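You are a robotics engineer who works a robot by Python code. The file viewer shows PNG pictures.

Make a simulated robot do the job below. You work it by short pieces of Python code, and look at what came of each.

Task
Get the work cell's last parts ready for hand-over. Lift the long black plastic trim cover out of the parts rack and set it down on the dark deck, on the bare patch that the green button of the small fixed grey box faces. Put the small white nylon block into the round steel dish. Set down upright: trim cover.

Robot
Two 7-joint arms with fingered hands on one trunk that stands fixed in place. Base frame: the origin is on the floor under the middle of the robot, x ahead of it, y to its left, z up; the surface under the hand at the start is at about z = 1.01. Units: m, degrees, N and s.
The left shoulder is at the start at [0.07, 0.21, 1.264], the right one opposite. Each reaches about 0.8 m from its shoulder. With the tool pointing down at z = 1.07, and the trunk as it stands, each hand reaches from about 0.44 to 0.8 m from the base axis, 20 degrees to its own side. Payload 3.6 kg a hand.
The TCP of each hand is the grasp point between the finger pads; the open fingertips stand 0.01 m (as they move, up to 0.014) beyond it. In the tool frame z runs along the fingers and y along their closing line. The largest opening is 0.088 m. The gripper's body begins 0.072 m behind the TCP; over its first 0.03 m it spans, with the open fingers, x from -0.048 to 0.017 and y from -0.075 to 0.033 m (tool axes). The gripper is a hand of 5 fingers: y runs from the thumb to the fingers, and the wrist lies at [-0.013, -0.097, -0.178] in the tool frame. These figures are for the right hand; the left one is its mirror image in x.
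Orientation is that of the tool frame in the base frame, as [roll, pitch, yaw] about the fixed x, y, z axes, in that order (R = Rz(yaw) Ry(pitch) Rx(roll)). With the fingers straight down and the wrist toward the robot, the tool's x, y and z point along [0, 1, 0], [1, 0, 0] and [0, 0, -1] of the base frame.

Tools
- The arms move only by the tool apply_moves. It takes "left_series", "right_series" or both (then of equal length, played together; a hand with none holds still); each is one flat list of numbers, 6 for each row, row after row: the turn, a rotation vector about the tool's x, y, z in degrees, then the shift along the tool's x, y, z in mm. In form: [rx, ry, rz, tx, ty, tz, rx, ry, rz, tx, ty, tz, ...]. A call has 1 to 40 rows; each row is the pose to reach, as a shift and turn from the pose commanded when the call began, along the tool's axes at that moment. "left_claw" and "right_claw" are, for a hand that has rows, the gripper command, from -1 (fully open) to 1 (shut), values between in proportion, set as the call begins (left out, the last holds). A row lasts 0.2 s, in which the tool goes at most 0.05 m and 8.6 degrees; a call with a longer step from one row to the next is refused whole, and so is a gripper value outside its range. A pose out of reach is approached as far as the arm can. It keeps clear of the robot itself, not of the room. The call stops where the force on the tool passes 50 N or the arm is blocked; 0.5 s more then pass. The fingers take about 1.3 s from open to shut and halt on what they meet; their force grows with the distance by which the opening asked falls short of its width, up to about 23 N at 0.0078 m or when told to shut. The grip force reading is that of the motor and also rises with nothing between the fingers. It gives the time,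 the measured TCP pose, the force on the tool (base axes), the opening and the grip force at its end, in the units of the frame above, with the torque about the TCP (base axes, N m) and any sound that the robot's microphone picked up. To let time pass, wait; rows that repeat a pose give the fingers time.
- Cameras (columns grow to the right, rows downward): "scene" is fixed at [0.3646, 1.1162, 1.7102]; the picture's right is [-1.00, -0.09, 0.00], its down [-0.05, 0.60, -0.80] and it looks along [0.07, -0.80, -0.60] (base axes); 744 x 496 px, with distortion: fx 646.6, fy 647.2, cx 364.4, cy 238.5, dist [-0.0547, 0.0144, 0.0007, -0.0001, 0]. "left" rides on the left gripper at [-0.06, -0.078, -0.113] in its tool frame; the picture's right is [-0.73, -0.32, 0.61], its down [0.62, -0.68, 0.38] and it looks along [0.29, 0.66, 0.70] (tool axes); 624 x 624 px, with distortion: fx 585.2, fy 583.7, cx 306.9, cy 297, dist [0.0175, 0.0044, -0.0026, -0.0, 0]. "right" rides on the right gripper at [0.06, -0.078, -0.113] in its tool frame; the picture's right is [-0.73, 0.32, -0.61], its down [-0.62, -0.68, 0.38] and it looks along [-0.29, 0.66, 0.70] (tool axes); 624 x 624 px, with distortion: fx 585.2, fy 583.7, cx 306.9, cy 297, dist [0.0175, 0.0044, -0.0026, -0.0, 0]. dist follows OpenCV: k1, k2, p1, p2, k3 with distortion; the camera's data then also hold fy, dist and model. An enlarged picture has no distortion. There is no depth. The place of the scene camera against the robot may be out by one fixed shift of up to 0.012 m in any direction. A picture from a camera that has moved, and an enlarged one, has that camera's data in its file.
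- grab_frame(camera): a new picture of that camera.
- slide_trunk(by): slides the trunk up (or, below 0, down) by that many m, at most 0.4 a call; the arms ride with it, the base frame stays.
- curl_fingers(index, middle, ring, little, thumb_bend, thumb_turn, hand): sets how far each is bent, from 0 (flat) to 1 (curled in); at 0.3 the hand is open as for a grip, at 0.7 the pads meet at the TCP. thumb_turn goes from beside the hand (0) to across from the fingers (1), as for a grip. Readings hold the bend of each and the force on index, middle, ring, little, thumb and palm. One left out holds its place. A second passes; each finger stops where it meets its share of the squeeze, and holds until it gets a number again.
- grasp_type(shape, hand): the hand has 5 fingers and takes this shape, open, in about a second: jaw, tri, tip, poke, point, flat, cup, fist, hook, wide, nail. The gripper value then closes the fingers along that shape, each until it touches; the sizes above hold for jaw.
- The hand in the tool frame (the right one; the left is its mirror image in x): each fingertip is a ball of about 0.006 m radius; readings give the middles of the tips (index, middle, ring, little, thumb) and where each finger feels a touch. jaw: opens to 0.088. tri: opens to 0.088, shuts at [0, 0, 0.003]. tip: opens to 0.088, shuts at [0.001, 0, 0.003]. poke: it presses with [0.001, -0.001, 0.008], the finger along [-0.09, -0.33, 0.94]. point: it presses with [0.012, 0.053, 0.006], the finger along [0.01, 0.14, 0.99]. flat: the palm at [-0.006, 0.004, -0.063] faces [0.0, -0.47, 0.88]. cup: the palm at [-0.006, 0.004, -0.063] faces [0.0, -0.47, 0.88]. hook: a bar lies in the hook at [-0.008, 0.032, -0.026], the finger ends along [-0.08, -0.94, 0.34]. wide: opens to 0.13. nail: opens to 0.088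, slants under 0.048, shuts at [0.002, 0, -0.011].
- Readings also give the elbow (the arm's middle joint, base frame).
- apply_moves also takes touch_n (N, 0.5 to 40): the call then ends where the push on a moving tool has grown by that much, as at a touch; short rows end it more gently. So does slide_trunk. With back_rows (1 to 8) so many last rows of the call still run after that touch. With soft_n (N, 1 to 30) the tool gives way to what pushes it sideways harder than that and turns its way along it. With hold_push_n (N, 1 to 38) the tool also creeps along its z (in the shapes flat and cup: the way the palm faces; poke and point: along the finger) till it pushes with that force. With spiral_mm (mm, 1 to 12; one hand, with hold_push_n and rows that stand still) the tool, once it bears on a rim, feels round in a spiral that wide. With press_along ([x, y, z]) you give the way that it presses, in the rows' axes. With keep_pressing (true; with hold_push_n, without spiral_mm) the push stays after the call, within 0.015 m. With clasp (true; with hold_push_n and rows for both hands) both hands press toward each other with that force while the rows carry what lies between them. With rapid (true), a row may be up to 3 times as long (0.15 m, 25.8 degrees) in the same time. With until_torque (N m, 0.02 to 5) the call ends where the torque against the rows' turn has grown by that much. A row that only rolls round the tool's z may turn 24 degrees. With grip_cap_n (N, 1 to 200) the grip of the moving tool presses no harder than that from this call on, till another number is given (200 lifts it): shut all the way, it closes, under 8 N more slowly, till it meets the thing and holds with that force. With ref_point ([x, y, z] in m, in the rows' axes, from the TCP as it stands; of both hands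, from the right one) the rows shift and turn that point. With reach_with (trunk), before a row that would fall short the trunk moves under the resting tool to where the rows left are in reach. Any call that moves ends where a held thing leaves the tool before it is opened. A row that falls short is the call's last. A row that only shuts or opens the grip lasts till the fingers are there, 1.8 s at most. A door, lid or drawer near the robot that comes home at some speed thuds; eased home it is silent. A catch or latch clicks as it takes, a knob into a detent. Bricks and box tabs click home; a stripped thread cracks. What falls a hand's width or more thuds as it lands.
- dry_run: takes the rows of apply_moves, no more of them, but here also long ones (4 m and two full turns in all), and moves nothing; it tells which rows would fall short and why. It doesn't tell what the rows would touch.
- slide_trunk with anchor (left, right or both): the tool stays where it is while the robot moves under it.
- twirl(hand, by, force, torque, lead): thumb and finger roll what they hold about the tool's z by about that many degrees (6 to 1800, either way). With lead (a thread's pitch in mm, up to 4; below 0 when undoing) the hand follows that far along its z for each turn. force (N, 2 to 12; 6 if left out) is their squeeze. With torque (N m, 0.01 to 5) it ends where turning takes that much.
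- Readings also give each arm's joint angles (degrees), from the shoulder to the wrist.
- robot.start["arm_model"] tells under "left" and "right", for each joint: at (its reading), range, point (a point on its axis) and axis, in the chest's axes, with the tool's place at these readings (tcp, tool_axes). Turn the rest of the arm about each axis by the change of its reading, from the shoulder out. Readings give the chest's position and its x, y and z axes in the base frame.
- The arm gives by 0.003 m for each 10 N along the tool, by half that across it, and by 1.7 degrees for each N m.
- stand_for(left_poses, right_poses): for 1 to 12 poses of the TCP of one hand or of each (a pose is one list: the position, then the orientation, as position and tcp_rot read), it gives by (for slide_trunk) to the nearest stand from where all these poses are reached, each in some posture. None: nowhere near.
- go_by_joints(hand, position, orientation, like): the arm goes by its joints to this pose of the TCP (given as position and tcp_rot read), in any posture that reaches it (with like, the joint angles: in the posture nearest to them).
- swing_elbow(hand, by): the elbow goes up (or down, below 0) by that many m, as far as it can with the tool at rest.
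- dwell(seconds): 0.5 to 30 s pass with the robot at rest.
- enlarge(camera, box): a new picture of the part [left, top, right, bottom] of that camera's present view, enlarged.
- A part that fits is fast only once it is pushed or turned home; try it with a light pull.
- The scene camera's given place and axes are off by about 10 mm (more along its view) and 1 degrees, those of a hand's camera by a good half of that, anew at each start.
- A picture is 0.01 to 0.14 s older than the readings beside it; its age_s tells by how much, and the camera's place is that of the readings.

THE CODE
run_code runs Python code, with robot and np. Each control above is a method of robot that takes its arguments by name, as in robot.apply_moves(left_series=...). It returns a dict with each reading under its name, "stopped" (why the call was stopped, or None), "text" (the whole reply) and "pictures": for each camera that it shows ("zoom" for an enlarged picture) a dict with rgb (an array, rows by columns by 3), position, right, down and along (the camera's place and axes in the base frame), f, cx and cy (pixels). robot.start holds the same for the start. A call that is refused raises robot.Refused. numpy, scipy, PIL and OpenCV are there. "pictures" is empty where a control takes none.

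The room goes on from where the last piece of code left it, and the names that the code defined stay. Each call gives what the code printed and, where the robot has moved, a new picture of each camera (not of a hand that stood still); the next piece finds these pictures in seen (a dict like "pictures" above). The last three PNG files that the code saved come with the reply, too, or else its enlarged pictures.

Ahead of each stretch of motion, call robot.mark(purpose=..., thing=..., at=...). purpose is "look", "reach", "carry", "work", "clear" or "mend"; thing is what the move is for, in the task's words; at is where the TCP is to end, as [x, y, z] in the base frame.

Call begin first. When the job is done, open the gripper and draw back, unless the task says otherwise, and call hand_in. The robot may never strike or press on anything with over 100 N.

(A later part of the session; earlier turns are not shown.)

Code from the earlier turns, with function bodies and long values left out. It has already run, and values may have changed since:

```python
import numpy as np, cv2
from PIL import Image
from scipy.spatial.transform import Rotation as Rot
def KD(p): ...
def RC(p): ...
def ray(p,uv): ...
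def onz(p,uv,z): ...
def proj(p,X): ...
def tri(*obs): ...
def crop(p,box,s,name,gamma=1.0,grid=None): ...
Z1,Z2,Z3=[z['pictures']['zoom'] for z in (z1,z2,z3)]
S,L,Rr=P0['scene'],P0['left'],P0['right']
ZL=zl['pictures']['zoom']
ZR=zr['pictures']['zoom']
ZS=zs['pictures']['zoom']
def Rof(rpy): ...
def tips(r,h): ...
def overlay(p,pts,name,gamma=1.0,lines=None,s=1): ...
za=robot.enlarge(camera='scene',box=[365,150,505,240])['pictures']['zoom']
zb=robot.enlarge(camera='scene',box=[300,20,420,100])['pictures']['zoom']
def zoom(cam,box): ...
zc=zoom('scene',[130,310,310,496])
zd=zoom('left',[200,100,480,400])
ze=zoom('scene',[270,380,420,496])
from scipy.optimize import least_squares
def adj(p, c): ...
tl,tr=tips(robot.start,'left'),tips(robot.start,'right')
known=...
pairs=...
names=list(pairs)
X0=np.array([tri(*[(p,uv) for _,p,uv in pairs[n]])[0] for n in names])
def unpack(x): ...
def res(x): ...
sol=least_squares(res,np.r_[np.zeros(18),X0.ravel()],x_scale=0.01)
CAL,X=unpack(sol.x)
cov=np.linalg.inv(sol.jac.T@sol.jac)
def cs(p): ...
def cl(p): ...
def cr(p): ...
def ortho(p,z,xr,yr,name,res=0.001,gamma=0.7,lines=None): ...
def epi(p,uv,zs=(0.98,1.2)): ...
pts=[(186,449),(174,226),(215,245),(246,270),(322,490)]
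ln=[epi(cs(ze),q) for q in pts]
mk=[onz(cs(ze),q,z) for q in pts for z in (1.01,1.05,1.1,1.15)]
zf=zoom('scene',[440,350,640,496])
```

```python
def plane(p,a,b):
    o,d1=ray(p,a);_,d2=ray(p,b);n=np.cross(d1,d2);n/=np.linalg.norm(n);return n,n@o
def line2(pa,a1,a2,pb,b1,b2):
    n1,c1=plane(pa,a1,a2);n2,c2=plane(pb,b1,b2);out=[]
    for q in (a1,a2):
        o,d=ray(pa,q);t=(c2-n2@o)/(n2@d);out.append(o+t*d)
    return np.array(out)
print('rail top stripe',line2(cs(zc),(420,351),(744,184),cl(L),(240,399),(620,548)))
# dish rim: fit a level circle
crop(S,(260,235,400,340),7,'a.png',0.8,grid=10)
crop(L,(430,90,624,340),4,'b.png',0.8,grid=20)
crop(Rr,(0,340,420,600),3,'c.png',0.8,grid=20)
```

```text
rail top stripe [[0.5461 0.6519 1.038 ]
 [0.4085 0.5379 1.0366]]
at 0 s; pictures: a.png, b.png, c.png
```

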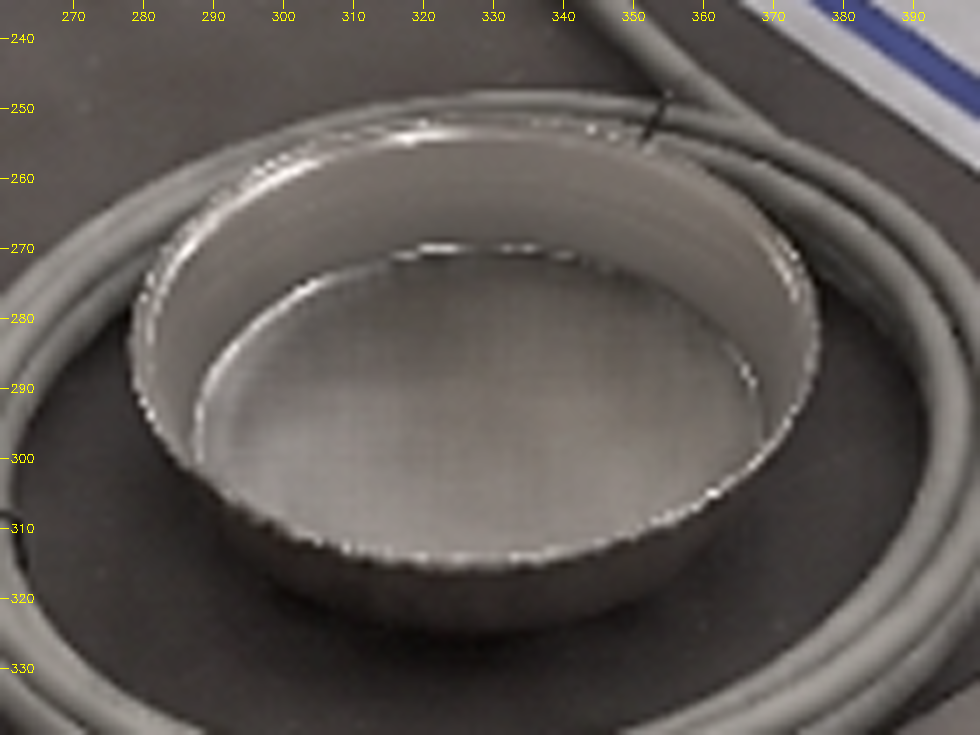

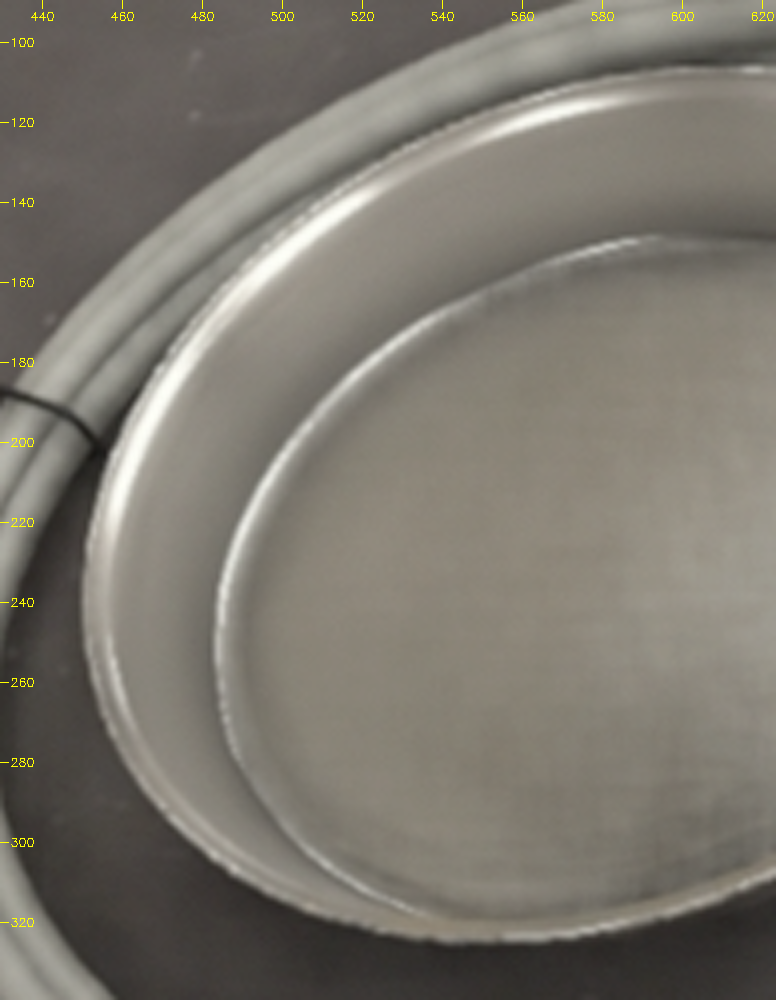

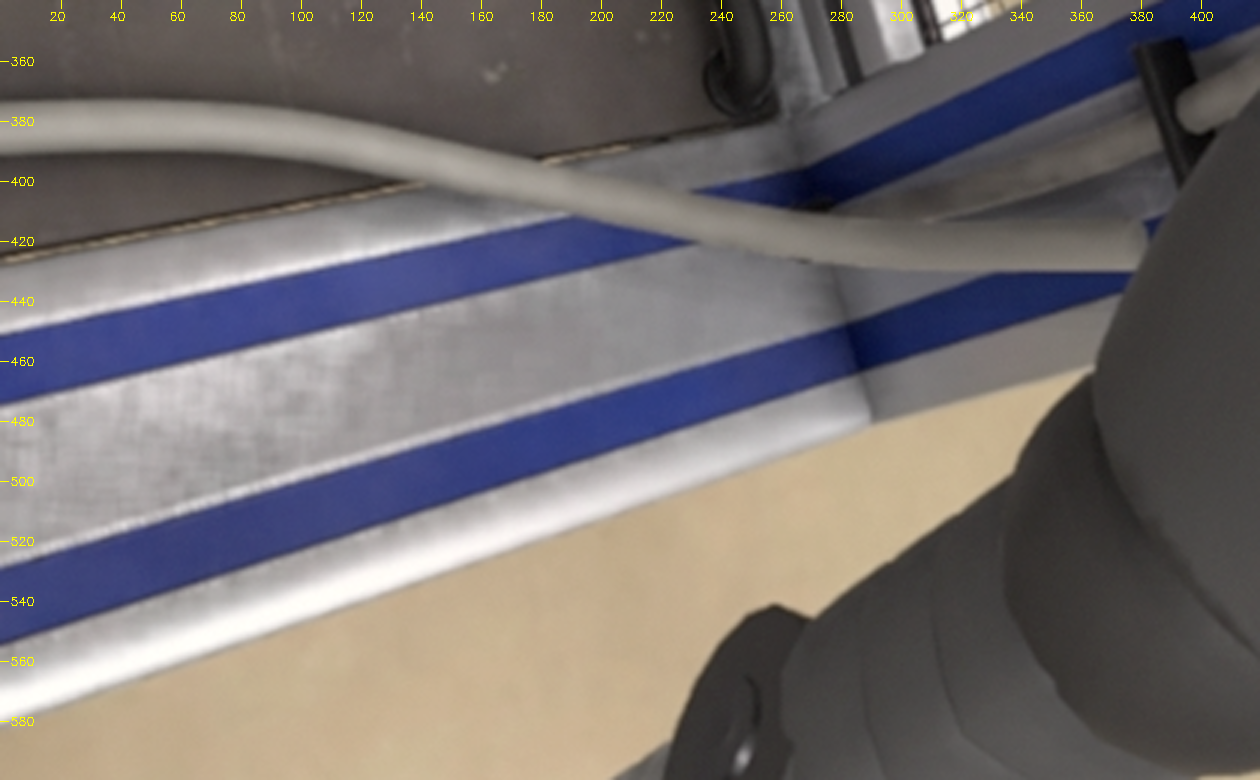

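```python
rimS=[(278,284),(376.5,283),(326,315.5),(328,251.5),(290,305),(361,305.5),(292,262.5),(365,263)]
rimL=[(450,240),(553,324.5),(610,106),(480,302),(490,155),(620,310),(540,119)]
def rr(x):
    r=[]
    for p,ps in ((cs(S),rimS),(cl(L),rimL)):
        for q in ps: r.append(np.linalg.norm(onz(p,q,x[2])[:2]-x[:2])-x[3])
    return r
s=least_squares(rr,[0.48,0.35,1.04,0.07]);DISH=s.x;print('dish',DISH,np.round(s.fun,4))
# front rail stripes (outer stripe's centre line, inner stripe's centre line)
print('outer',line2(cs(Z2),(20,55),(700,497),cr(Rr),(0,541),(283,457)))
print('inner',line2(cs(Z2),(20,165),(480,480),cr(Rr),(0,463),(180,421)))
for z in (1.005,1.01,1.015):
    print(z,[onz(cs(Z2),q,z) for q in [(265,291),(392,333),(429,287)]])
for z in (1.03,1.035):
    print(z,[onz(cs(Z2),q,z) for q in [(268,231),(397,275),(436,229),(307,185),(352,227)]])
```

```text
dish [0.4753 0.3615 1.0521 0.0754] [-0.0003  0.0012  0.0002 -0.0005 -0.0002 -0.0002 -0.0019 -0.0005 -0.0003 -0.0003 -0.     -0.0004  0.0005  0.0001  0.0025]
outer [[0.4215 0.0995 1.0027]
 [0.2273 0.2931 1.0095]]
inner [[0.417  0.1589 1.0048]
 [0.2844 0.2861 1.0041]]
1.005 [array([0.3437, 0.2115, 1.005 ]), array([0.308 , 0.2267, 1.005 ]), array([0.2976, 0.2047, 1.005 ])]
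1.01 [array([0.3439, 0.218 , 1.01  ]), array([0.3084, 0.233 , 1.01  ]), array([0.2981, 0.2111, 1.01  ])]
1.015 [array([0.344 , 0.2244, 1.015 ]), array([0.3088, 0.2393, 1.015 ]), array([0.2986, 0.2176, 1.015 ])]
1.03 [array([0.3443, 0.2166, 1.03  ]), array([0.3086, 0.2327, 1.03  ]), array([0.2979, 0.2106, 1.03  ]), array([0.3339, 0.1939, 1.03  ]), array([0.3211, 0.2122, 1.03  ])]
1.035 [array([0.3444, 0.2232, 1.035 ]), array([0.309 , 0.2392, 1.035 ]), array([0.2983, 0.2173, 1.035 ]), array([0.3342, 0.2007, 1.035 ]), array([0.3214, 0.2189, 1.035 ])]
at 0 s; pictures: none, as the robot has not moved
```

```python
zg=zoom('scene',[290,370,430,496]); zh=zoom('scene',[400,365,560,496])
overlay(zg,None,'a.png',0.45);overlay(zh,None,'b.png',0.45)
for z in (1.005,1.01):
    print(z,'bottom near wall',[onz(cs(zf),q,z) for q in [(361,341),(250,415),(105,498)]], onz(cs(ze),(186,449),z))
for z in (1.03,1.04,1.05,1.06):
    print(z,'rods',[onz(cs(zf),q,z) for q in [(425,93),(342,135),(680,277),(345,498)]],onz(cs(ze),(315,496),z),[onz(cl(L),q,z) for q in [(0,538),(72,592)]])
```

```text
1.005 bottom near wall [array([0.1742, 0.6051, 1.005 ]), array([0.2188, 0.6409, 1.005 ]), array([0.2727, 0.6791, 1.005 ])] [0.4642 0.6804 1.005 ]
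1.01 bottom near wall [array([0.1755, 0.6087, 1.01  ]), array([0.2198, 0.6443, 1.01  ]), array([0.2733, 0.6822, 1.01  ])] [0.4635 0.6835 1.01  ]
1.03 rods [array([0.1398, 0.5018, 1.03  ]), array([0.1762, 0.5273, 1.03  ]), array([0.0577, 0.5831, 1.03  ]), array([0.1943, 0.6867, 1.03  ])] [0.4241 0.7061 1.03  ] [array([0.6069, 1.0092, 1.03  ]), array([0.4913, 0.8903, 1.03  ])]
1.04 rods [array([0.1431, 0.5108, 1.04  ]), array([0.179 , 0.5359, 1.04  ]), array([0.0622, 0.591 , 1.04  ]), array([0.1968, 0.693 , 1.04  ])] [0.4232 0.7122 1.04  ] [array([0.5968, 0.992 , 1.04  ]), array([0.4845, 0.8765, 1.04  ])]
1.05 rods [array([0.1464, 0.5199, 1.05  ]), array([0.1817, 0.5446, 1.05  ]), array([0.0667, 0.5988, 1.05  ]), array([0.1993, 0.6993, 1.05  ])] [0.4222 0.7182 1.05  ] [array([0.5867, 0.9748, 1.05  ]), array([0.4777, 0.8627, 1.05  ])]
1.06 rods [array([0.1496, 0.5289, 1.06  ]), array([0.1845, 0.5533, 1.06  ]), array([0.0712, 0.6066, 1.06  ]), array([0.2018, 0.7056, 1.06  ])] [0.4213 0.7242 1.06  ] [array([0.5767, 0.9576, 1.06  ]), array([0.4709, 0.8489, 1.06  ])]
at 0 s; pictures: a.png, b.png
```

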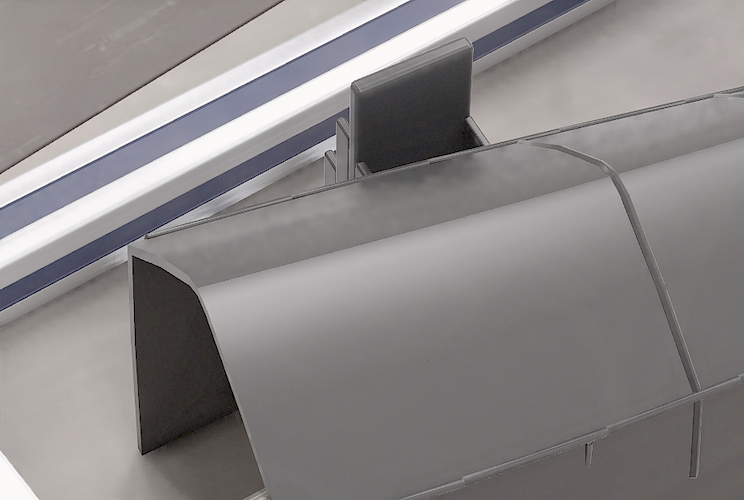

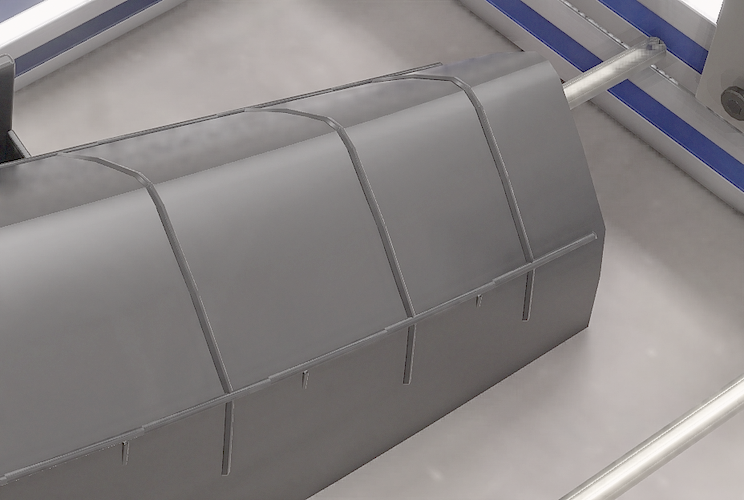

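```python
ang=np.radians(37.0);U=np.array([np.cos(ang),np.sin(ang),0]);V=np.array([-np.sin(ang),np.cos(ang),0]);Zv=np.array([0,0,1.])
def onpl(p,uv,n,c):
    o,d=ray(p,uv);return o+d*(c-n@o)/(n@d)
def uvz(X): X=np.array(X);return np.array([X@U,X@V,X[2]])
def W(u,v,z): return u*U+v*V+z*Zv
print('far end');
for q in [(141,454),(128,246),(165,262),(197,287),(215,340),(240,415),(268,497)]: print(uvz(onpl(cs(zg),q,U,0.781)))
vn=0.380
for name,ps in {'rib1':[(226,473),(230,392),(190,280),(152,185),(130,170),(75,155)],'rib2':[(407,383),(412,317),(375,215),(340,128),(320,116),(262,110)],'rib3':[(526,320),(531,264),(500,168),(470,88),(450,78),(412,77)],'end':[(588,326),(604,232),(580,145),(555,70),(535,53)]}.items():
    b=uvz(onpl(cs(zh),ps[0],V,vn));print(name,b)
    for q in ps[1:]: print('   ',uvz(onpl(cs(zh),q,U,b[0])))
print('flange',[uvz(onpl(cs(zh),q,V,vn)) for q in [(5,478),(230,395),(412,320),(595,235)]])
print('far flange',[uvz(onpl(cs(zg),q,V,0.268)) for q in [(145,236),(480,148),(740,90)]],uvz(onpl(cs(zh),(440,66),V,0.268)))
for v in (0.25,0.26): print('tower',[uvz(onpl(cs(zg),q,V,v)) for q in [(352,82),(470,40),(352,178),(338,120),(326,152)]])
```

```text
far end
[0.781  0.2656 1.0074]
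[0.781  0.2673 1.1114]
[0.781  0.2909 1.1318]
[0.781  0.3094 1.1431]
[0.781  0.3185 1.1313]
[0.781  0.3311 1.1142]
[0.781  0.3453 1.096 ]
rib1 [0.6632 0.38   1.0544]
    [0.6632 0.3766 1.0909]
    [0.6632 0.3541 1.1167]
    [0.6632 0.3332 1.1367]
    [0.6632 0.3228 1.1322]
    [0.6632 0.2965 1.1107]
rib2 [0.5913 0.38   1.0434]
    [0.5913 0.3763 1.0729]
    [0.5913 0.3543 1.0975]
    [0.5913 0.3342 1.1171]
    [0.5913 0.3252 1.1134]
    [0.5913 0.3    1.0901]
rib3 [0.5403 0.38   1.0379]
    [0.5403 0.3764 1.0628]
    [0.5403 0.3563 1.0884]
    [0.5403 0.3381 1.1081]
    [0.5403 0.3295 1.1042]
    [0.5403 0.3142 1.0893]
end [0.506 0.38  1.009]
    [0.506  0.3758 1.0546]
    [0.506  0.3586 1.0799]
    [0.506  0.3422 1.1   ]
    [0.506  0.3332 1.0992]
flange [array([0.744 , 0.38  , 1.1202]), array([0.6665, 0.38  , 1.0965]), array([0.5956, 0.38  , 1.079 ]), array([0.5167, 0.38  , 1.0652])]
far flange [array([0.7759, 0.268 , 1.1131]), array([0.6622, 0.268 , 1.0769]), array([0.5562, 0.268 , 1.0376])] [0.4719 0.268  1.0069]
tower [array([0.6975, 0.25  , 1.1111]), array([0.6552, 0.25  , 1.1043]), array([0.6971, 0.25  , 1.0659]), array([0.7023, 0.25  , 1.0967]), array([0.7065, 0.25  , 1.0845])]
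tower [array([0.7037, 0.26  , 1.1252]), array([0.6624, 0.26  , 1.1186]), array([0.7033, 0.26  , 1.0811]), array([0.7084, 0.26  , 1.1112]), array([0.7124, 0.26  , 1.0993])]
at 0 s; pictures: none, as the robot has not moved
```

```python
n,_=plane(cs(zh),(441,65),(596,235)); h=np.cross(n,Zv);h/=np.linalg.norm(h);print('cross dir',np.degrees(np.arctan2(h[1],h[0])))
for a in (28,30,32,34):
    a_=np.radians(a);U1=np.array([np.cos(a_),np.sin(a_),0]);V1=np.array([-np.sin(a_),np.cos(a_),0])
    f=lambda X:np.array([X@U1,X@V1,X[2]])
    A=f(onz(cs(zg),(141,454),1.007));B=f(onz(cs(zh),(588,326),1.007))
    print(a,'far',A,[f(onpl(cs(zg),q,U1,A[0]))[1:] for q in [(128,246),(197,287),(268,497)]])
    print('   near',B,[f(onpl(cs(zh),q,U1,B[0]))[1:] for q in [(604,232),(555,70)]],'edge',[f(onz(cs(zh),q,1.007))[:2] for q in [(450,418),(310,499)]])
print(robot.stand_for(left_poses=[[0.327,0.647,1.27,180,0,32],[0.327,0.647,1.07,180,0,32],[0.5,0.45,1.22,180,0,40],[0.68,0.26,1.07,180,0,45],[0.68,0.26,1.22,180,0,45]])['text'])
```

```text
cross dir -56.21526425113293
28 far [0.7298 0.3842 1.007 ] [array([0.387 , 1.1125]), array([0.4497, 1.1752]), array([0.498 , 1.1567])]
   near [0.4392 0.4535 1.007 ] [array([0.4488, 1.0517]), array([0.4101, 1.0892])] edge [array([0.5011, 0.4652]), array([0.5575, 0.4727])]
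30 far [0.7427 0.3585 1.007 ] [array([0.361 , 1.1121]), array([0.4174, 1.1654]), array([0.4622, 1.1389])]
   near [0.4547 0.4378 1.007 ] [array([0.4333, 1.052 ]), array([0.3959, 1.0914])] edge [array([0.517 , 0.4475]), array([0.5737, 0.453 ])]
32 far [0.7548 0.3324 1.007 ] [array([0.3346, 1.1117]), array([0.3859, 1.1575]), array([0.4277, 1.1241])]
   near [0.4697 0.4217 1.007 ] [array([0.4173, 1.0522]), array([0.3811, 1.0935])] edge [array([0.5323, 0.4292]), array([0.5891, 0.4327])]
34 far [0.7659 0.3058 1.007 ] [array([0.3078, 1.1114]), array([0.355 , 1.1509]), array([0.3942, 1.1115])]
   near [0.4842 0.4051 1.007 ] [array([0.4007, 1.0524]), array([0.3656, 1.0955])] edge [array([0.547 , 0.4103]), array([0.6039, 0.4119])]
by: None
at 0 s; pictures: scene
```

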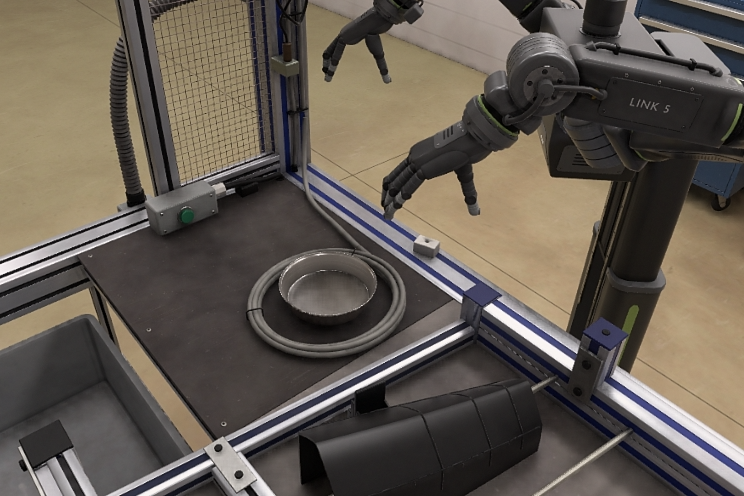

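```python
for p in [[0.327,0.647,1.27,180,0,34],[0.327,0.647,1.2,180,0,34],[0.327,0.647,1.07,180,0,34],[0.5,0.45,1.22,180,0,40],[0.68,0.26,1.07,180,0,45],[0.68,0.26,1.22,180,0,45],
          [0.327,0.647,1.2,180,0,214],[0.327,0.647,1.07,180,0,214],[0.68,0.26,1.07,180,0,225],[0.68,0.26,1.2,180,0,225],[0.68,0.26,1.07,180,0,200]]:
    r=robot.stand_for(left_poses=[p]);print(p,r.get('by'))
```

```text
[0.327, 0.647, 1.27, 180, 0, 34] None
[0.327, 0.647, 1.2, 180, 0, 34] None
[0.327, 0.647, 1.07, 180, 0, 34] None
[0.5, 0.45, 1.22, 180, 0, 40] 0.1
[0.68, 0.26, 1.07, 180, 0, 45] 0.0
[0.68, 0.26, 1.22, 180, 0, 45] 0.1
[0.327, 0.647, 1.2, 180, 0, 214] 0.0
[0.327, 0.647, 1.07, 180, 0, 214] 0.0
[0.68, 0.26, 1.07, 180, 0, 225] None
[0.68, 0.26, 1.2, 180, 0, 225] None
[0.68, 0.26, 1.07, 180, 0, 200] None
at 0 s; pictures: scene
```

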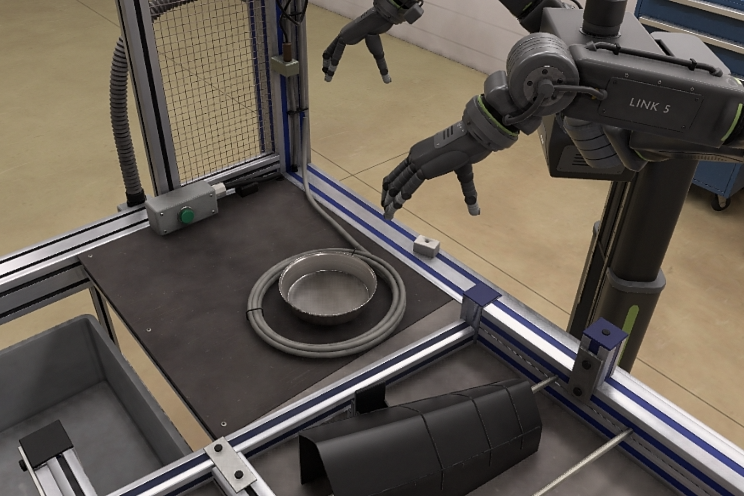

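```python
AM=robot.start['arm_model']
def fk(h,q,chest=None,full=False):
    m=AM[h];R=np.eye(3);t=np.zeros(3);pts=[]
    for i in range(7):
        a=np.array(m['axis'][i]);a=a/np.linalg.norm(a);p=np.array(m['point'][i])
        pts.append(R@p+t)
        Ri=Rot.from_rotvec(a*np.radians(q[i]-m['at'][i])).as_matrix()
        t=R@(p-Ri@p)+t;R=R@Ri
    c=np.array(robot.start['chest position']) if chest is None else np.array(chest)
    A=np.array(robot.start['chest axes']).T
    X=A@(R@np.array(m['tcp'])+t)+c;Rt=A@R@np.array(m['tool_axes']).T
    if full: return X,Rt,np.array(pts)@A.T+c
    return X,Rt
print(fk('left',AM['left']['at']))
def ik(h,X,R,q0,chest=None,w=0.0005,margin=2):
    rg=np.array(AM[h]['range'],float);lo,hi=rg[:,0]+margin,rg[:,1]-margin
    q0=np.clip(q0,lo+1e-3,hi-1e-3)
    def f(q):
        x,r=fk(h,q,chest);return np.r_[(x-X)*10,Rot.from_matrix(r@R.T).as_rotvec()*2,(q-q0)*w*0.1]
    s=least_squares(f,q0,bounds=(lo,hi),x_scale=30,max_nfev=60)
    return s.x,np.linalg.norm(s.fun[:3])/10,np.degrees(np.linalg.norm(s.fun[3:6])/2)
ang=np.radians(34.0);U=np.array([np.cos(ang),np.sin(ang),0]);V=np.array([-np.sin(ang),np.cos(ang),0])
def Rg(yaw,lean=0,axis=None):
    # lean: fingers tilt toward +U (about V)
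    R=Rof([180,0,yaw])
    ax=V if axis is None else axis
    return Rot.from_rotvec(-ax*np.radians(lean)).as_matrix()@R
q0=np.array(AM['left']['at'])
for dz in (0,0.13):
  ch=np.array(robot.start['chest position'])+[0,0,dz]
  for yaw in (34,214):
    for lean in (0,10,20,30):
        out=[]
        for z in (1.07,1.2):
            q,e,a=ik('left',W(0.62,0.358,z),Rg(yaw,lean),q0,ch);out.append((q.round(0),round(e,3),round(a,1)))
        print(dz,yaw,lean,out)
```

```text
(array([0.3291, 0.461 , 1.2709]), array([[-0.0009,  1.    ,  0.0005],
       [ 1.    ,  0.0009,  0.0008],
       [ 0.0008,  0.0005, -1.    ]]))
0 34 0 [(array([   4.,  106.,  -41.,   58.,  162.,  -79., -111.]), np.float64(0.003), np.float64(1.4)), (array([  16.,  121.,  -44.,   68.,  162.,  -79., -102.]), np.float64(0.015), np.float64(8.3))]
0 34 10 [(array([  58.,  104.,  -74.,   66.,  142.,  -76., -106.]), np.float64(0.0), np.float64(0.0)), (array([  21.,  120.,  -46.,   67.,  162.,  -79., -107.]), np.float64(0.005), np.float64(2.6))]
0 34 20 [(array([  71.,  110.,  -85.,   75.,  141.,  -66., -110.]), np.float64(0.0), np.float64(0.0)), (array([  50.,  114.,  -53.,   71.,  143.,  -79., -102.]), np.float64(0.0), np.float64(0.0))]
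0 34 30 [(array([  85.,  115.,  -94.,   83.,  137.,  -59., -114.]), np.float64(0.0), np.float64(0.0)), (array([  76.,  115.,  -67.,   80.,  132.,  -75., -101.]), np.float64(0.0), np.float64(0.0))]
0 214 0 [(array([ -5., 116., -27.,  94.,  84., -79., 128.]), np.float64(0.0), np.float64(0.0)), (array([-11., 145., -36.,  90., 116., -67., 109.]), np.float64(0.0), np.float64(0.0))]
0 214 10 [(array([ 12., 113., -38., 102.,  72., -79., 137.]), np.float64(0.0), np.float64(0.0)), (array([ -2., 143., -37.,  99., 104., -64., 123.]), np.float64(0.0), np.float64(0.0))]
0 214 20 [(array([ 25., 113., -50., 109.,  62., -76., 148.]), np.float64(0.0), np.float64(0.0)), (array([ 16., 132., -36., 107.,  83., -73., 136.]), np.float64(0.0), np.float64(0.0))]
0 214 30 [(array([ 38., 113., -63., 115.,  50., -75., 158.]), np.float64(0.0), np.float64(0.0)), (array([ 32., 126., -43., 114.,  68., -78., 144.]), np.float64(0.0), np.float64(0.0))]
0.13 34 0 [(array([  21.,   85.,  -50.,   44.,  145.,  -79., -114.]), np.float64(0.0), np.float64(0.0)), (array([   4.,  106.,  -41.,   58.,  162.,  -79., -111.]), np.float64(0.003), np.float64(1.4))]
0.13 34 10 [(array([  36.,   94.,  -78.,   57.,  162.,  -64., -126.]), np.float64(0.0), np.float64(0.0)), (array([  58.,  104.,  -74.,   66.,  142.,  -76., -106.]), np.float64(0.0), np.float64(0.0))]
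0.13 34 20 [(array([  70.,   99., -109.,   67.,  162.,  -54., -133.]), np.float64(0.0), np.float64(0.0)), (array([  71.,  110.,  -85.,   75.,  141.,  -66., -110.]), np.float64(0.0), np.float64(0.0))]
0.13 34 30 [(array([ 106.,  110., -130.,   74.,  144.,  -50., -131.]), np.float64(0.0), np.float64(0.0)), (array([  85.,  115.,  -94.,   83.,  137.,  -59., -114.]), np.float64(0.0), np.float64(0.0))]
0.13 214 0 [(array([-40., 109.,  -9.,  87.,  79., -66., 138.]), np.float64(0.0), np.float64(0.0)), (array([ -5., 116., -27.,  94.,  84., -79., 128.]), np.float64(0.0), np.float64(0.0))]
0.13 214 10 [(array([ 29.,  94., -61.,  95.,  55., -77., 143.]), np.float64(0.0), np.float64(0.0)), (array([ 12., 113., -38., 102.,  72., -79., 137.]), np.float64(0.0), np.float64(0.0))]
0.13 214 20 [(array([ 31.,  97., -68., 101.,  47., -72., 157.]), np.float64(0.0), np.float64(0.0)), (array([ 25., 113., -50., 109.,  62., -76., 148.]), np.float64(0.0), np.float64(0.0))]
0.13 214 30 [(array([ 48.,  98., -88., 106.,  35., -70., 170.]), np.float64(0.0), np.float64(0.0)), (array([ 38., 113., -63., 115.,  50., -75., 158.]), np.float64(0.0), np.float64(0.0))]
at 0 s; pictures: none, as the robot has not moved
```

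```python
from scipy.spatial.transform import Slerp
from scipy.interpolate import PchipInterpolator
last=dict(robot.start)
def pose(h,r=None):
    r=r or last;return np.array(r[h+'_position'],float),Rof(r[h+'_tcp_rot'])
def upd(r):
    for k,v in r.items():
        if k!='pictures': last[k]=v
    return r
def path(p0,R0,wps,vmax=0.04,wmax=7.5,ease=True,nmin=2):
    Ps=np.array([p0]+[w[0] for w in wps]);Rs=Rot.from_matrix([R0]+[w[1] for w in wps])
    seg=[max(np.linalg.norm(Ps[i+1]-Ps[i])/vmax,np.degrees((Rs[i+1]*Rs[i].inv()).magnitude())/wmax,1e-3) for i in range(len(wps))]
    T=np.r_[0,np.cumsum(seg)];fp=PchipInterpolator(T,Ps);fr=Slerp(T,Rs)
    n=max(nmin,int(np.ceil(T[-1]))+(2 if ease else 0))
    while True:
        w=np.ones(n)
        if ease and n>=4: w[[0,-1]]=0.35;w[[1,-2]]=0.75
        t=np.clip(np.cumsum(w)/w.sum()*T[-1],0,T[-1]);PP=fp(t);RR=fr(t)
        dp=np.linalg.norm(np.diff(np.vstack([p0,PP]),axis=0),axis=1).max()
        RA=Rot.from_matrix(np.concatenate([[R0],RR.as_matrix()]));dr=np.degrees((RA[1:]*RA[:-1].inv()).magnitude()).max()
        if dp<=min(0.048,vmax*1.15) and dr<=8.3: break
        n+=1
    return list(zip(PP,RR.as_matrix()))
def rows(p0,R0,ps):
    out=[]
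    for p,R in ps: out+=list(np.degrees(Rot.from_matrix(R0.T@R).as_rotvec()))+list(R0.T@(p-p0)*1000)
    return [round(float(x),3) for x in out]
def show(r,h):
    print('t',r.get('clock'),'stopped',r['stopped'])
    for k in ('position','tcp_rot','force','moment','finger_gap','finger_force','finger forces','joint angles','elbow'): print(' ',k,r.get(h+'_'+k))
def go(h,wps,vmax=0.04,wmax=7.5,ease=True,hold=0,**kw):
    p0,R0=pose(h);ps=path(p0,R0,wps,vmax,wmax,ease);ps+=[ps[-1]]*hold
    r=upd(robot.apply_moves(**{h+'_series':rows(p0,R0,ps)},**kw));show(r,h);return r
def dry(h,wps,**kw):
    p0,R0=pose(h);ps=path(p0,R0,wps,**kw);r=robot.dry_run(**{h+'_series':rows(p0,R0,ps)});print(len(ps),r['text']);return r
pL,RL=pose('left')
camT={'left':(RL.T@(L['position']-pL),RC(L)@RL)}
pR,RRr=pose('right');camT['right']=(RRr.T@(Rr['position']-pR),RC(Rr)@RRr)
def vcam(h,p,R,base):
    q=dict(base);q['position']=p+R@camT[h][0];q['right'],q['down'],q['along']=camT[h][1]@R.T;return q
def cover_wire(vc=0.357):
    secs=[(0.484,0.046,1.052,1.097),(0.57,0.054,1.07,1.115),(0.645,0.054,1.088,1.135),(0.766,0.049,1.111,1.151)]
    S_=[[W(u,vc-w,1.007),W(u,vc-w+.003,zs),W(u,vc,zr),W(u,vc+w-.003,zs),W(u,vc+w,1.007)] for u,w,zs,zr in secs]
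    return S_+[[s[i] for s in S_] for i in range(5)]
overlay(cs(S),None,'a.png',0.6,cover_wire())
view1=(np.array([0.33,0.53,1.27]),Rof([180,0,170]))
overlay(vcam('left',*view1,L),None,'b.png',0.8,cover_wire())
hover=(W(0.622,0.357,1.18),Rg(214,5))
dry('left',[view1,hover,(W(0.622,0.357,1.07),Rg(214,5))])
def W45(u,v,z): return np.array([(u-v)/2**.5,(u+v)/2**.5,z])
V45=np.array([-1,1,0])/2**.5
for lean in (0,-5,-10):
  for z in (1.07,1.17):
    q,e,a=ik('left',W45(0.68,-0.31,z),Rg(45,lean,V45),q0);print(lean,z,q.round(0),round(e,4),round(a,1))
```

```text
22 every row is in reach
left fingertips at the last pose, as now bent (base frame): [[0.292, 0.686, 1.068], [0.28, 0.679, 1.066], [0.268, 0.671, 1.068], [0.258, 0.661, 1.083], [0.343, 0.601, 1.069]]
0 1.07 [ 79.  29. -60.  38.  90. -69. -43.] 0.0 0.0
0 1.17 [-64. 145.  49.  55. 147. -49. -44.] 0.0182 4.7
-5 1.07 [ 83.  23. -62.  23.  96. -72. -50.] 0.0 0.0
-5 1.17 [-64. 145.  48.  54. 152. -51. -46.] 0.0234 6.1
-10 1.07 [ 84.  18. -44.  11.  81. -77. -55.] 0.005 1.4
-10 1.17 [  98.   20. -100.   11.  133.  -79.  -51.] 0.0072 2.1
at 0 s; pictures: scene, a.png, b.png
```

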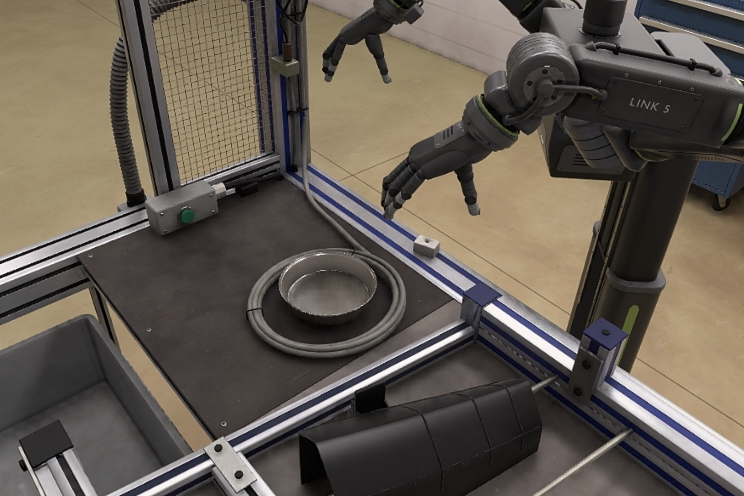

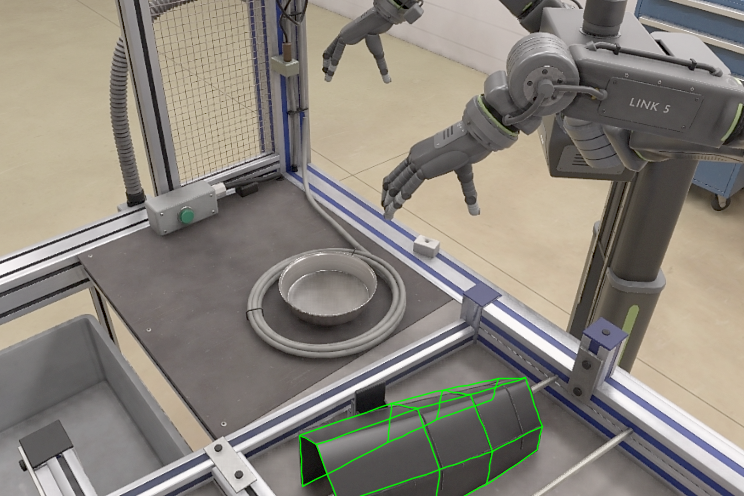

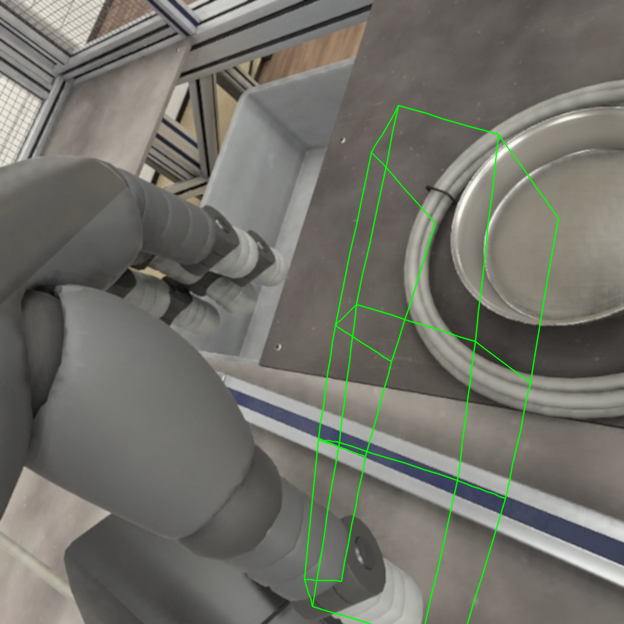

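```python
seeds=[np.array(s,float) for s in ([79,29,-60,38,90,-69,-43],[60,70,-60,40,120,-70,-60],[20,110,-20,40,130,-70,-50])]
def best(h,X,R,ch):
    rs=[ik(h,X,R,s,ch) for s in seeds];rs.sort(key=lambda r:r[1]*1000+r[2]);q,e,a=rs[0];return q.round(0),round(float(e),4),round(float(a),1)
for dz in (0,0.05,0.1):
  ch=np.array(robot.start['chest position'])+[0,0,dz]
  for z in (1.07,1.13,1.17):
    print(dz,z,best('left',W45(0.675,-0.305,z),Rg(47,0,V45),ch))
```

```text
0 1.07 (array([ 77.,  32., -61.,  45.,  88., -68., -37.]), 0.0, 0.0)
0 1.13 (array([ 84.,  32., -61.,  44.,  88., -73., -35.]), 0.0, 0.0)
0 1.17 (array([ 89.,  30., -61.,  41.,  88., -77., -35.]), 0.0, 0.0)
0.05 1.07 (array([ 73.,  31., -61.,  43.,  89., -63., -41.]), 0.0, 0.0)
0.05 1.13 (array([ 78.,  32., -61.,  45.,  88., -68., -37.]), 0.0, 0.0)
0.05 1.17 (array([ 83.,  32., -61.,  45.,  88., -72., -36.]), 0.0, 0.0)
0.1 1.07 (array([ 69.,  28., -60.,  37.,  90., -59., -47.]), 0.0, 0.0)
0.1 1.13 (array([ 74.,  32., -61.,  43.,  89., -64., -40.]), 0.0, 0.0)
0.1 1.17 (array([ 77.,  32., -61.,  45.,  88., -68., -37.]), 0.0, 0.0)
at 0 s; pictures: none, as the robot has not moved
```

```python
robot.mark(purpose='reach',thing='long black plastic trim cover',at=[float(x) for x in W(0.622,0.357,1.07)])
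r=upd(robot.grasp_type(shape='wide',hand='left'));print(r['left_fingertips'],r['left_bend'],r['left_finger_gap'])
view1=(np.array([0.33,0.535,1.26]),Rof([180,0,168]))
r=go('left',[view1])
```

```text
[[-0.0062, 0.0679, -0.0075], [0.0087, 0.068, -0.0092], [0.0234, 0.0672, -0.0112], [0.0372, 0.0613, -0.0275], [0.001, -0.0709, -0.0114]] [0.13, 0.17, 0.16, 0.06, 0.0, 1.0] 0.1193
t 5.0 stopped None
  position [0.3279, 0.5323, 1.2612]
  tcp_rot [-179.9, -0.2, 167.9]
  force [-0.7, -0.1, 0.2]
  moment [-0.01, -0.01, 0.01]
  finger_gap 0.1299
  finger_force 0.0
  finger forces [0.0, 0.1, 0.0, 0.0, 0.0, 0.0]
  joint angles [23.5, 139.2, -24.6, 116.4, 95.4, -73.6, 88.0]
  elbow [0.0035, 0.4174, 1.4808]
at 5 s; pictures: scene, left
```

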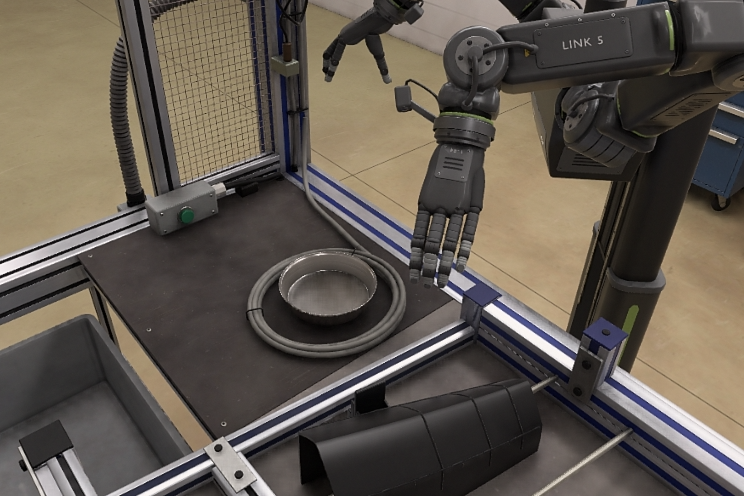

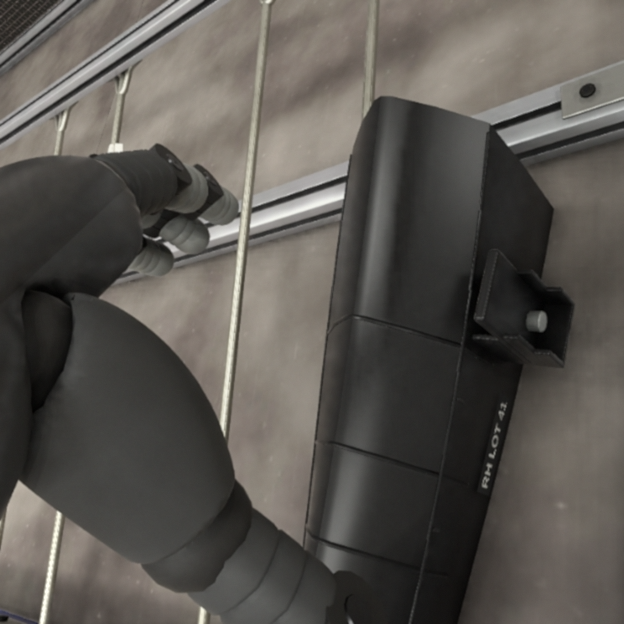

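```python
L1=seen['left'];S1=seen['scene']
zi=zoom('left',[300,80,600,380]);zj=zoom('left',[280,324,580,624])
overlay(zi,None,'a.png',0.5);overlay(zj,None,'b.png',0.5);overlay(cl(L1),None,'c.png',0.6,cover_wire())
```

```text
at 5 s; pictures: a.png, b.png, c.png
```

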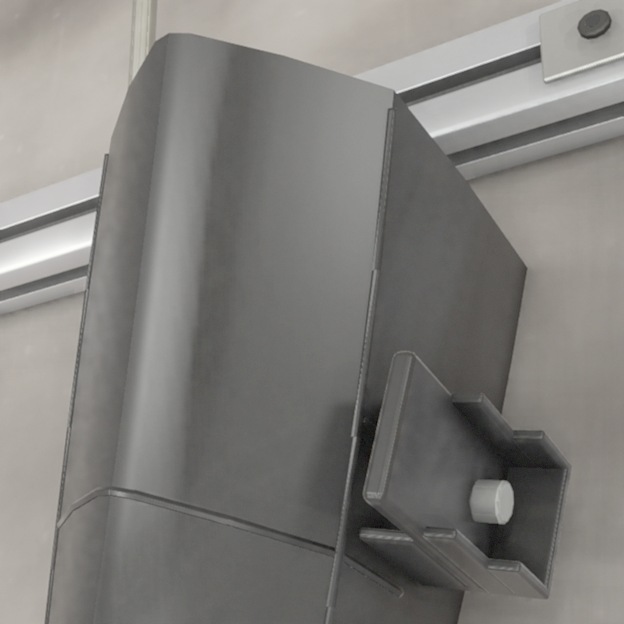

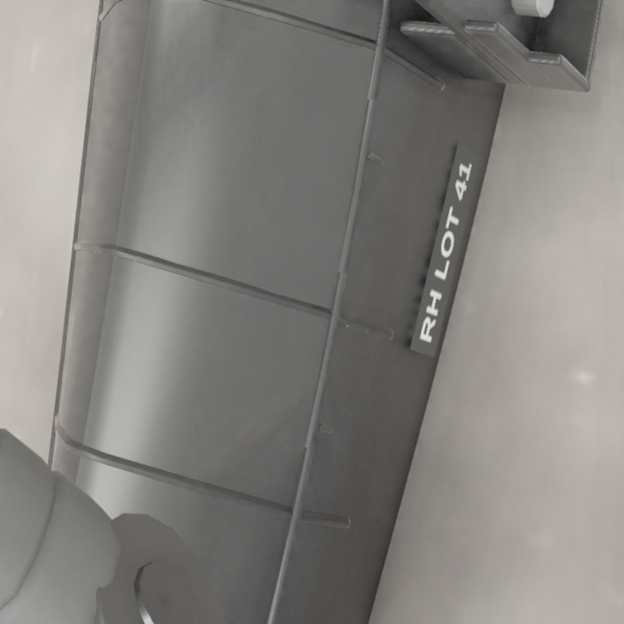

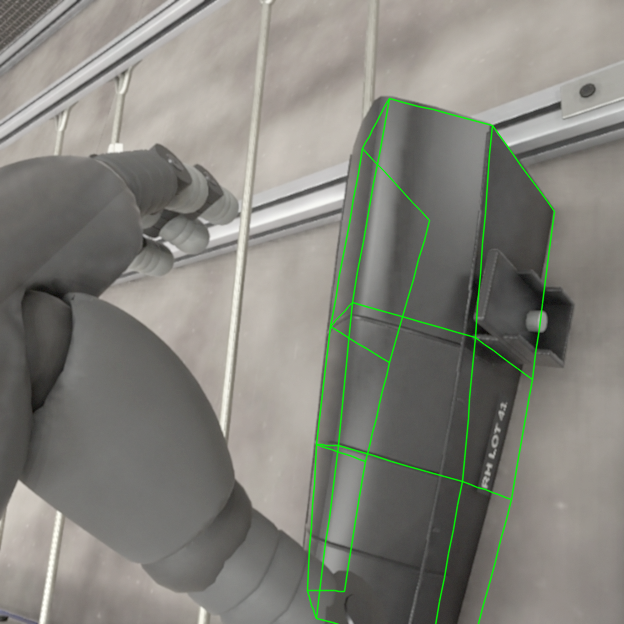

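```python
def T(n,*o):
    X,e=tri(*o);print(n,uvz(X),e);return X
T('far bottom',(cs(zg),(141,454)),(cl(zi),(526,268)))
T('far shoulder',(cs(zg),(128,246)),(cl(zi),(394,91)))
T('flange start',(cs(zg),(145,236)),(cl(zi),(391,109)))
T('tower far',(cs(zg),(353,83)),(cl(zi),(403,354)))
T('tower near',(cs(zg),(468,40)),(cl(zi),(374,496)))
T('rib1 apex',(cs(zh),(150,183)),(cl(zi),(110,492)))
T('rib2 apex',(cs(zh),(338,126)),(cl(zj),(105,248)))
T('rib3 apex',(cs(zh),(467,86)),(cl(zj),(75,448)))
T('rib1 +v flange',(cs(zh),(230,393)),(cl(zi),(57,527)))
T('rib2 +v flange',(cs(zh),(412,319)),(cl(zj),(75,246)))
T('rib3 +v flange',(cs(zh),(531,264)),(cl(zj),(56,425)))
print('-v flange',[uvz(x) for x in line2(cl(zj),(382,45),(338,315),cs(zh),(55,152),(245,108))],[uvz(x) for x in line2(cl(zj),(338,315),(298,515),cs(zh),(245,108),(440,65))])
print('-v bottom',[uvz(onz(cl(zj),q,1.007)) for q in [(503,85),(436,355),(371,622)]])
print('+v bottom',[uvz(onz(cs(zh),q,1.007)) for q in [(588,326),(450,418),(310,499)]])
print('tower outer',[uvz(onpl(cl(zi),q,U,u)) for q,u in [((547,597),0.645),((519,566),0.645),((455,532),0.645),((362,533),0.645),((465,590),0.645),((570,467),0.687),((483,395),0.687)]])
```

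```text
far bottom [0.7664 0.3077 1.0098] [0.0003, 0.0003]
far shoulder [0.7658 0.3102 1.1136] [0.0011, 0.0011]
flange start [0.76   0.3097 1.1137] [0.0014, 0.0014]
tower far [0.6842 0.291  1.1158] [0.0014, 0.0014]
tower near [0.6463 0.2917 1.1151] [0.0005, 0.0005]
rib1 apex [0.6396 0.3605 1.1265] [0.0005, 0.0005]
rib2 apex [0.5709 0.3624 1.1146] [0.0008, 0.0008]
rib3 apex [0.5205 0.3632 1.1054] [0.0001, 0.0001]
rib1 +v flange [0.6404 0.4092 1.087 ] [0.0006, 0.0006]
rib2 +v flange [0.571  0.4071 1.0724] [0.0, 0.0]
rib3 +v flange [0.5193 0.4041 1.0626] [0.0003, 0.0003]
-v flange [array([0.6396, 0.3119, 1.0875]), array([0.5703, 0.3162, 1.0729])] [array([0.5703, 0.3162, 1.0729]), array([0.52  , 0.3207, 1.0635])]
-v bottom [array([0.6537, 0.311 , 1.007 ]), array([0.5693, 0.3165, 1.007 ]), array([0.4938, 0.3211, 1.007 ])]
+v bottom [array([0.4842, 0.4051, 1.007 ]), array([0.547 , 0.4103, 1.007 ]), array([0.6039, 0.4119, 1.007 ])]
tower outer [array([0.645 , 0.2733, 1.0434]), array([0.645 , 0.2722, 1.0704]), array([0.645 , 0.2797, 1.0946]), array([0.645 , 0.3067, 1.0883]), array([0.645 , 0.296 , 1.0421]), array([0.687 , 0.2765, 1.032 ]), array([0.687 , 0.2842, 1.0823])]
at 5 s; pictures: none, as the robot has not moved
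```

```python
RG=Rof([180,0,213])
G=W(0.624,0.361,1.069)
r=go('left',[(W(0.622,0.352,1.19),RG),(W(0.624,0.361,1.15),RG),(W(0.624,0.361,1.112),RG)],vmax=0.035)
print(uvz(r['left_position']),[uvz(t) for t in tips(r,'left')])
```

```text
t 7.8 stopped None
  position [0.315, 0.6487, 1.111]
  tcp_rot [-179.8, 0.3, -146.8]
  force [-0.8, 0.6, 1.2]
  moment [-0.03, -0.03, 0.03]
  finger_gap 0.1299
  finger_force 0.1
  finger forces [0.0, 0.1, 0.1, 0.0, 0.0, 0.0]
  joint angles [-10.8, 130.8, -31.5, 94.0, 99.0, -67.9, 122.3]
  elbow [0.1334, 0.4514, 1.447]
[0.6239 0.3617 1.111 ] [array([0.6294, 0.4314, 1.123 ]), array([0.616 , 0.4326, 1.1212]), array([0.6021, 0.4328, 1.1242]), array([0.5851, 0.4287, 1.1436]), array([0.624 , 0.2901, 1.1242])]
at 8 s; pictures: scene, left
```

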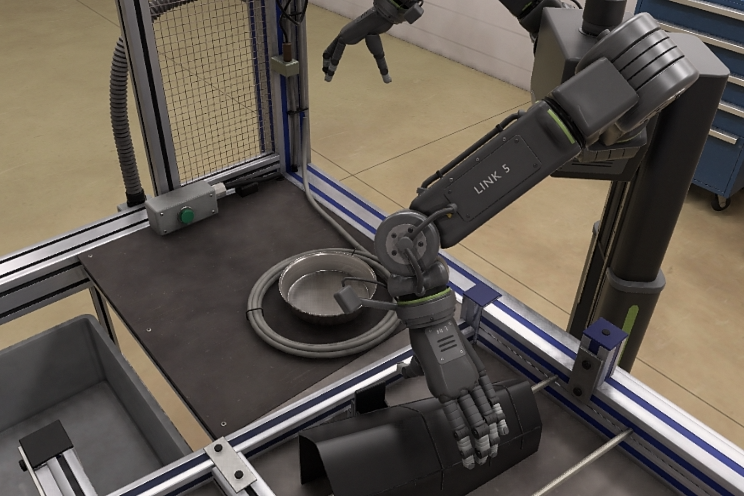

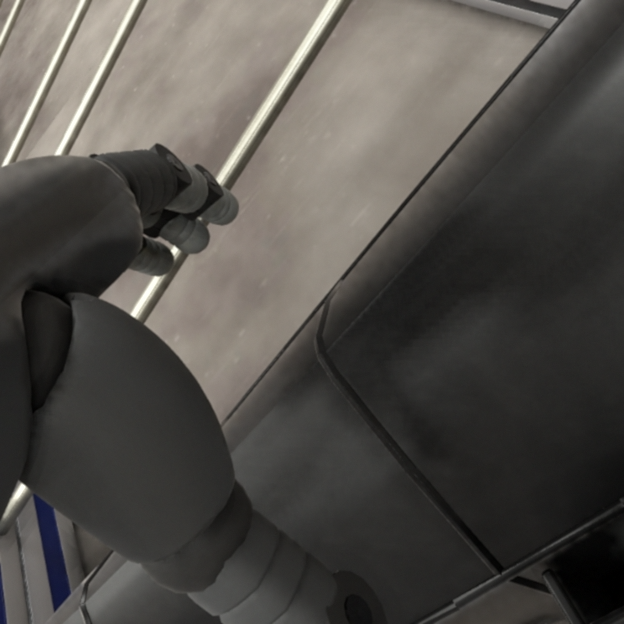

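```python
L2=seen['left']
T('rib1 apex',(cl(L2),(320,345)),(cl(zi),(110,492)),(cs(zh),(150,183)))
T('rib1 +v',(cl(L2),(337,285)),(cl(zi),(57,527)),(cs(zh),(230,393)))
T('rib1 -v',(cl(L2),(502,574)),(cl(zi),(335,553)))
T('gusset',(cl(L2),(548,574)),(cl(zi),(362,533)))
zk=zoom('scene',[340,330,540,480]);overlay(cs(zk),tips(last,'left'),'a.png',0.6)
```

```text
rib1 apex [0.6397 0.3611 1.1275] [0.0012, 0.0011, 0.0008]
rib1 +v [0.6393 0.4089 1.0875] [0.0022, 0.0005, 0.0018]
rib1 -v [0.6384 0.3129 1.0896] [0.0005, 0.0005]
gusset [0.6458 0.3092 1.0847] [0.0008, 0.0008]
at 8 s; pictures: a.png
```

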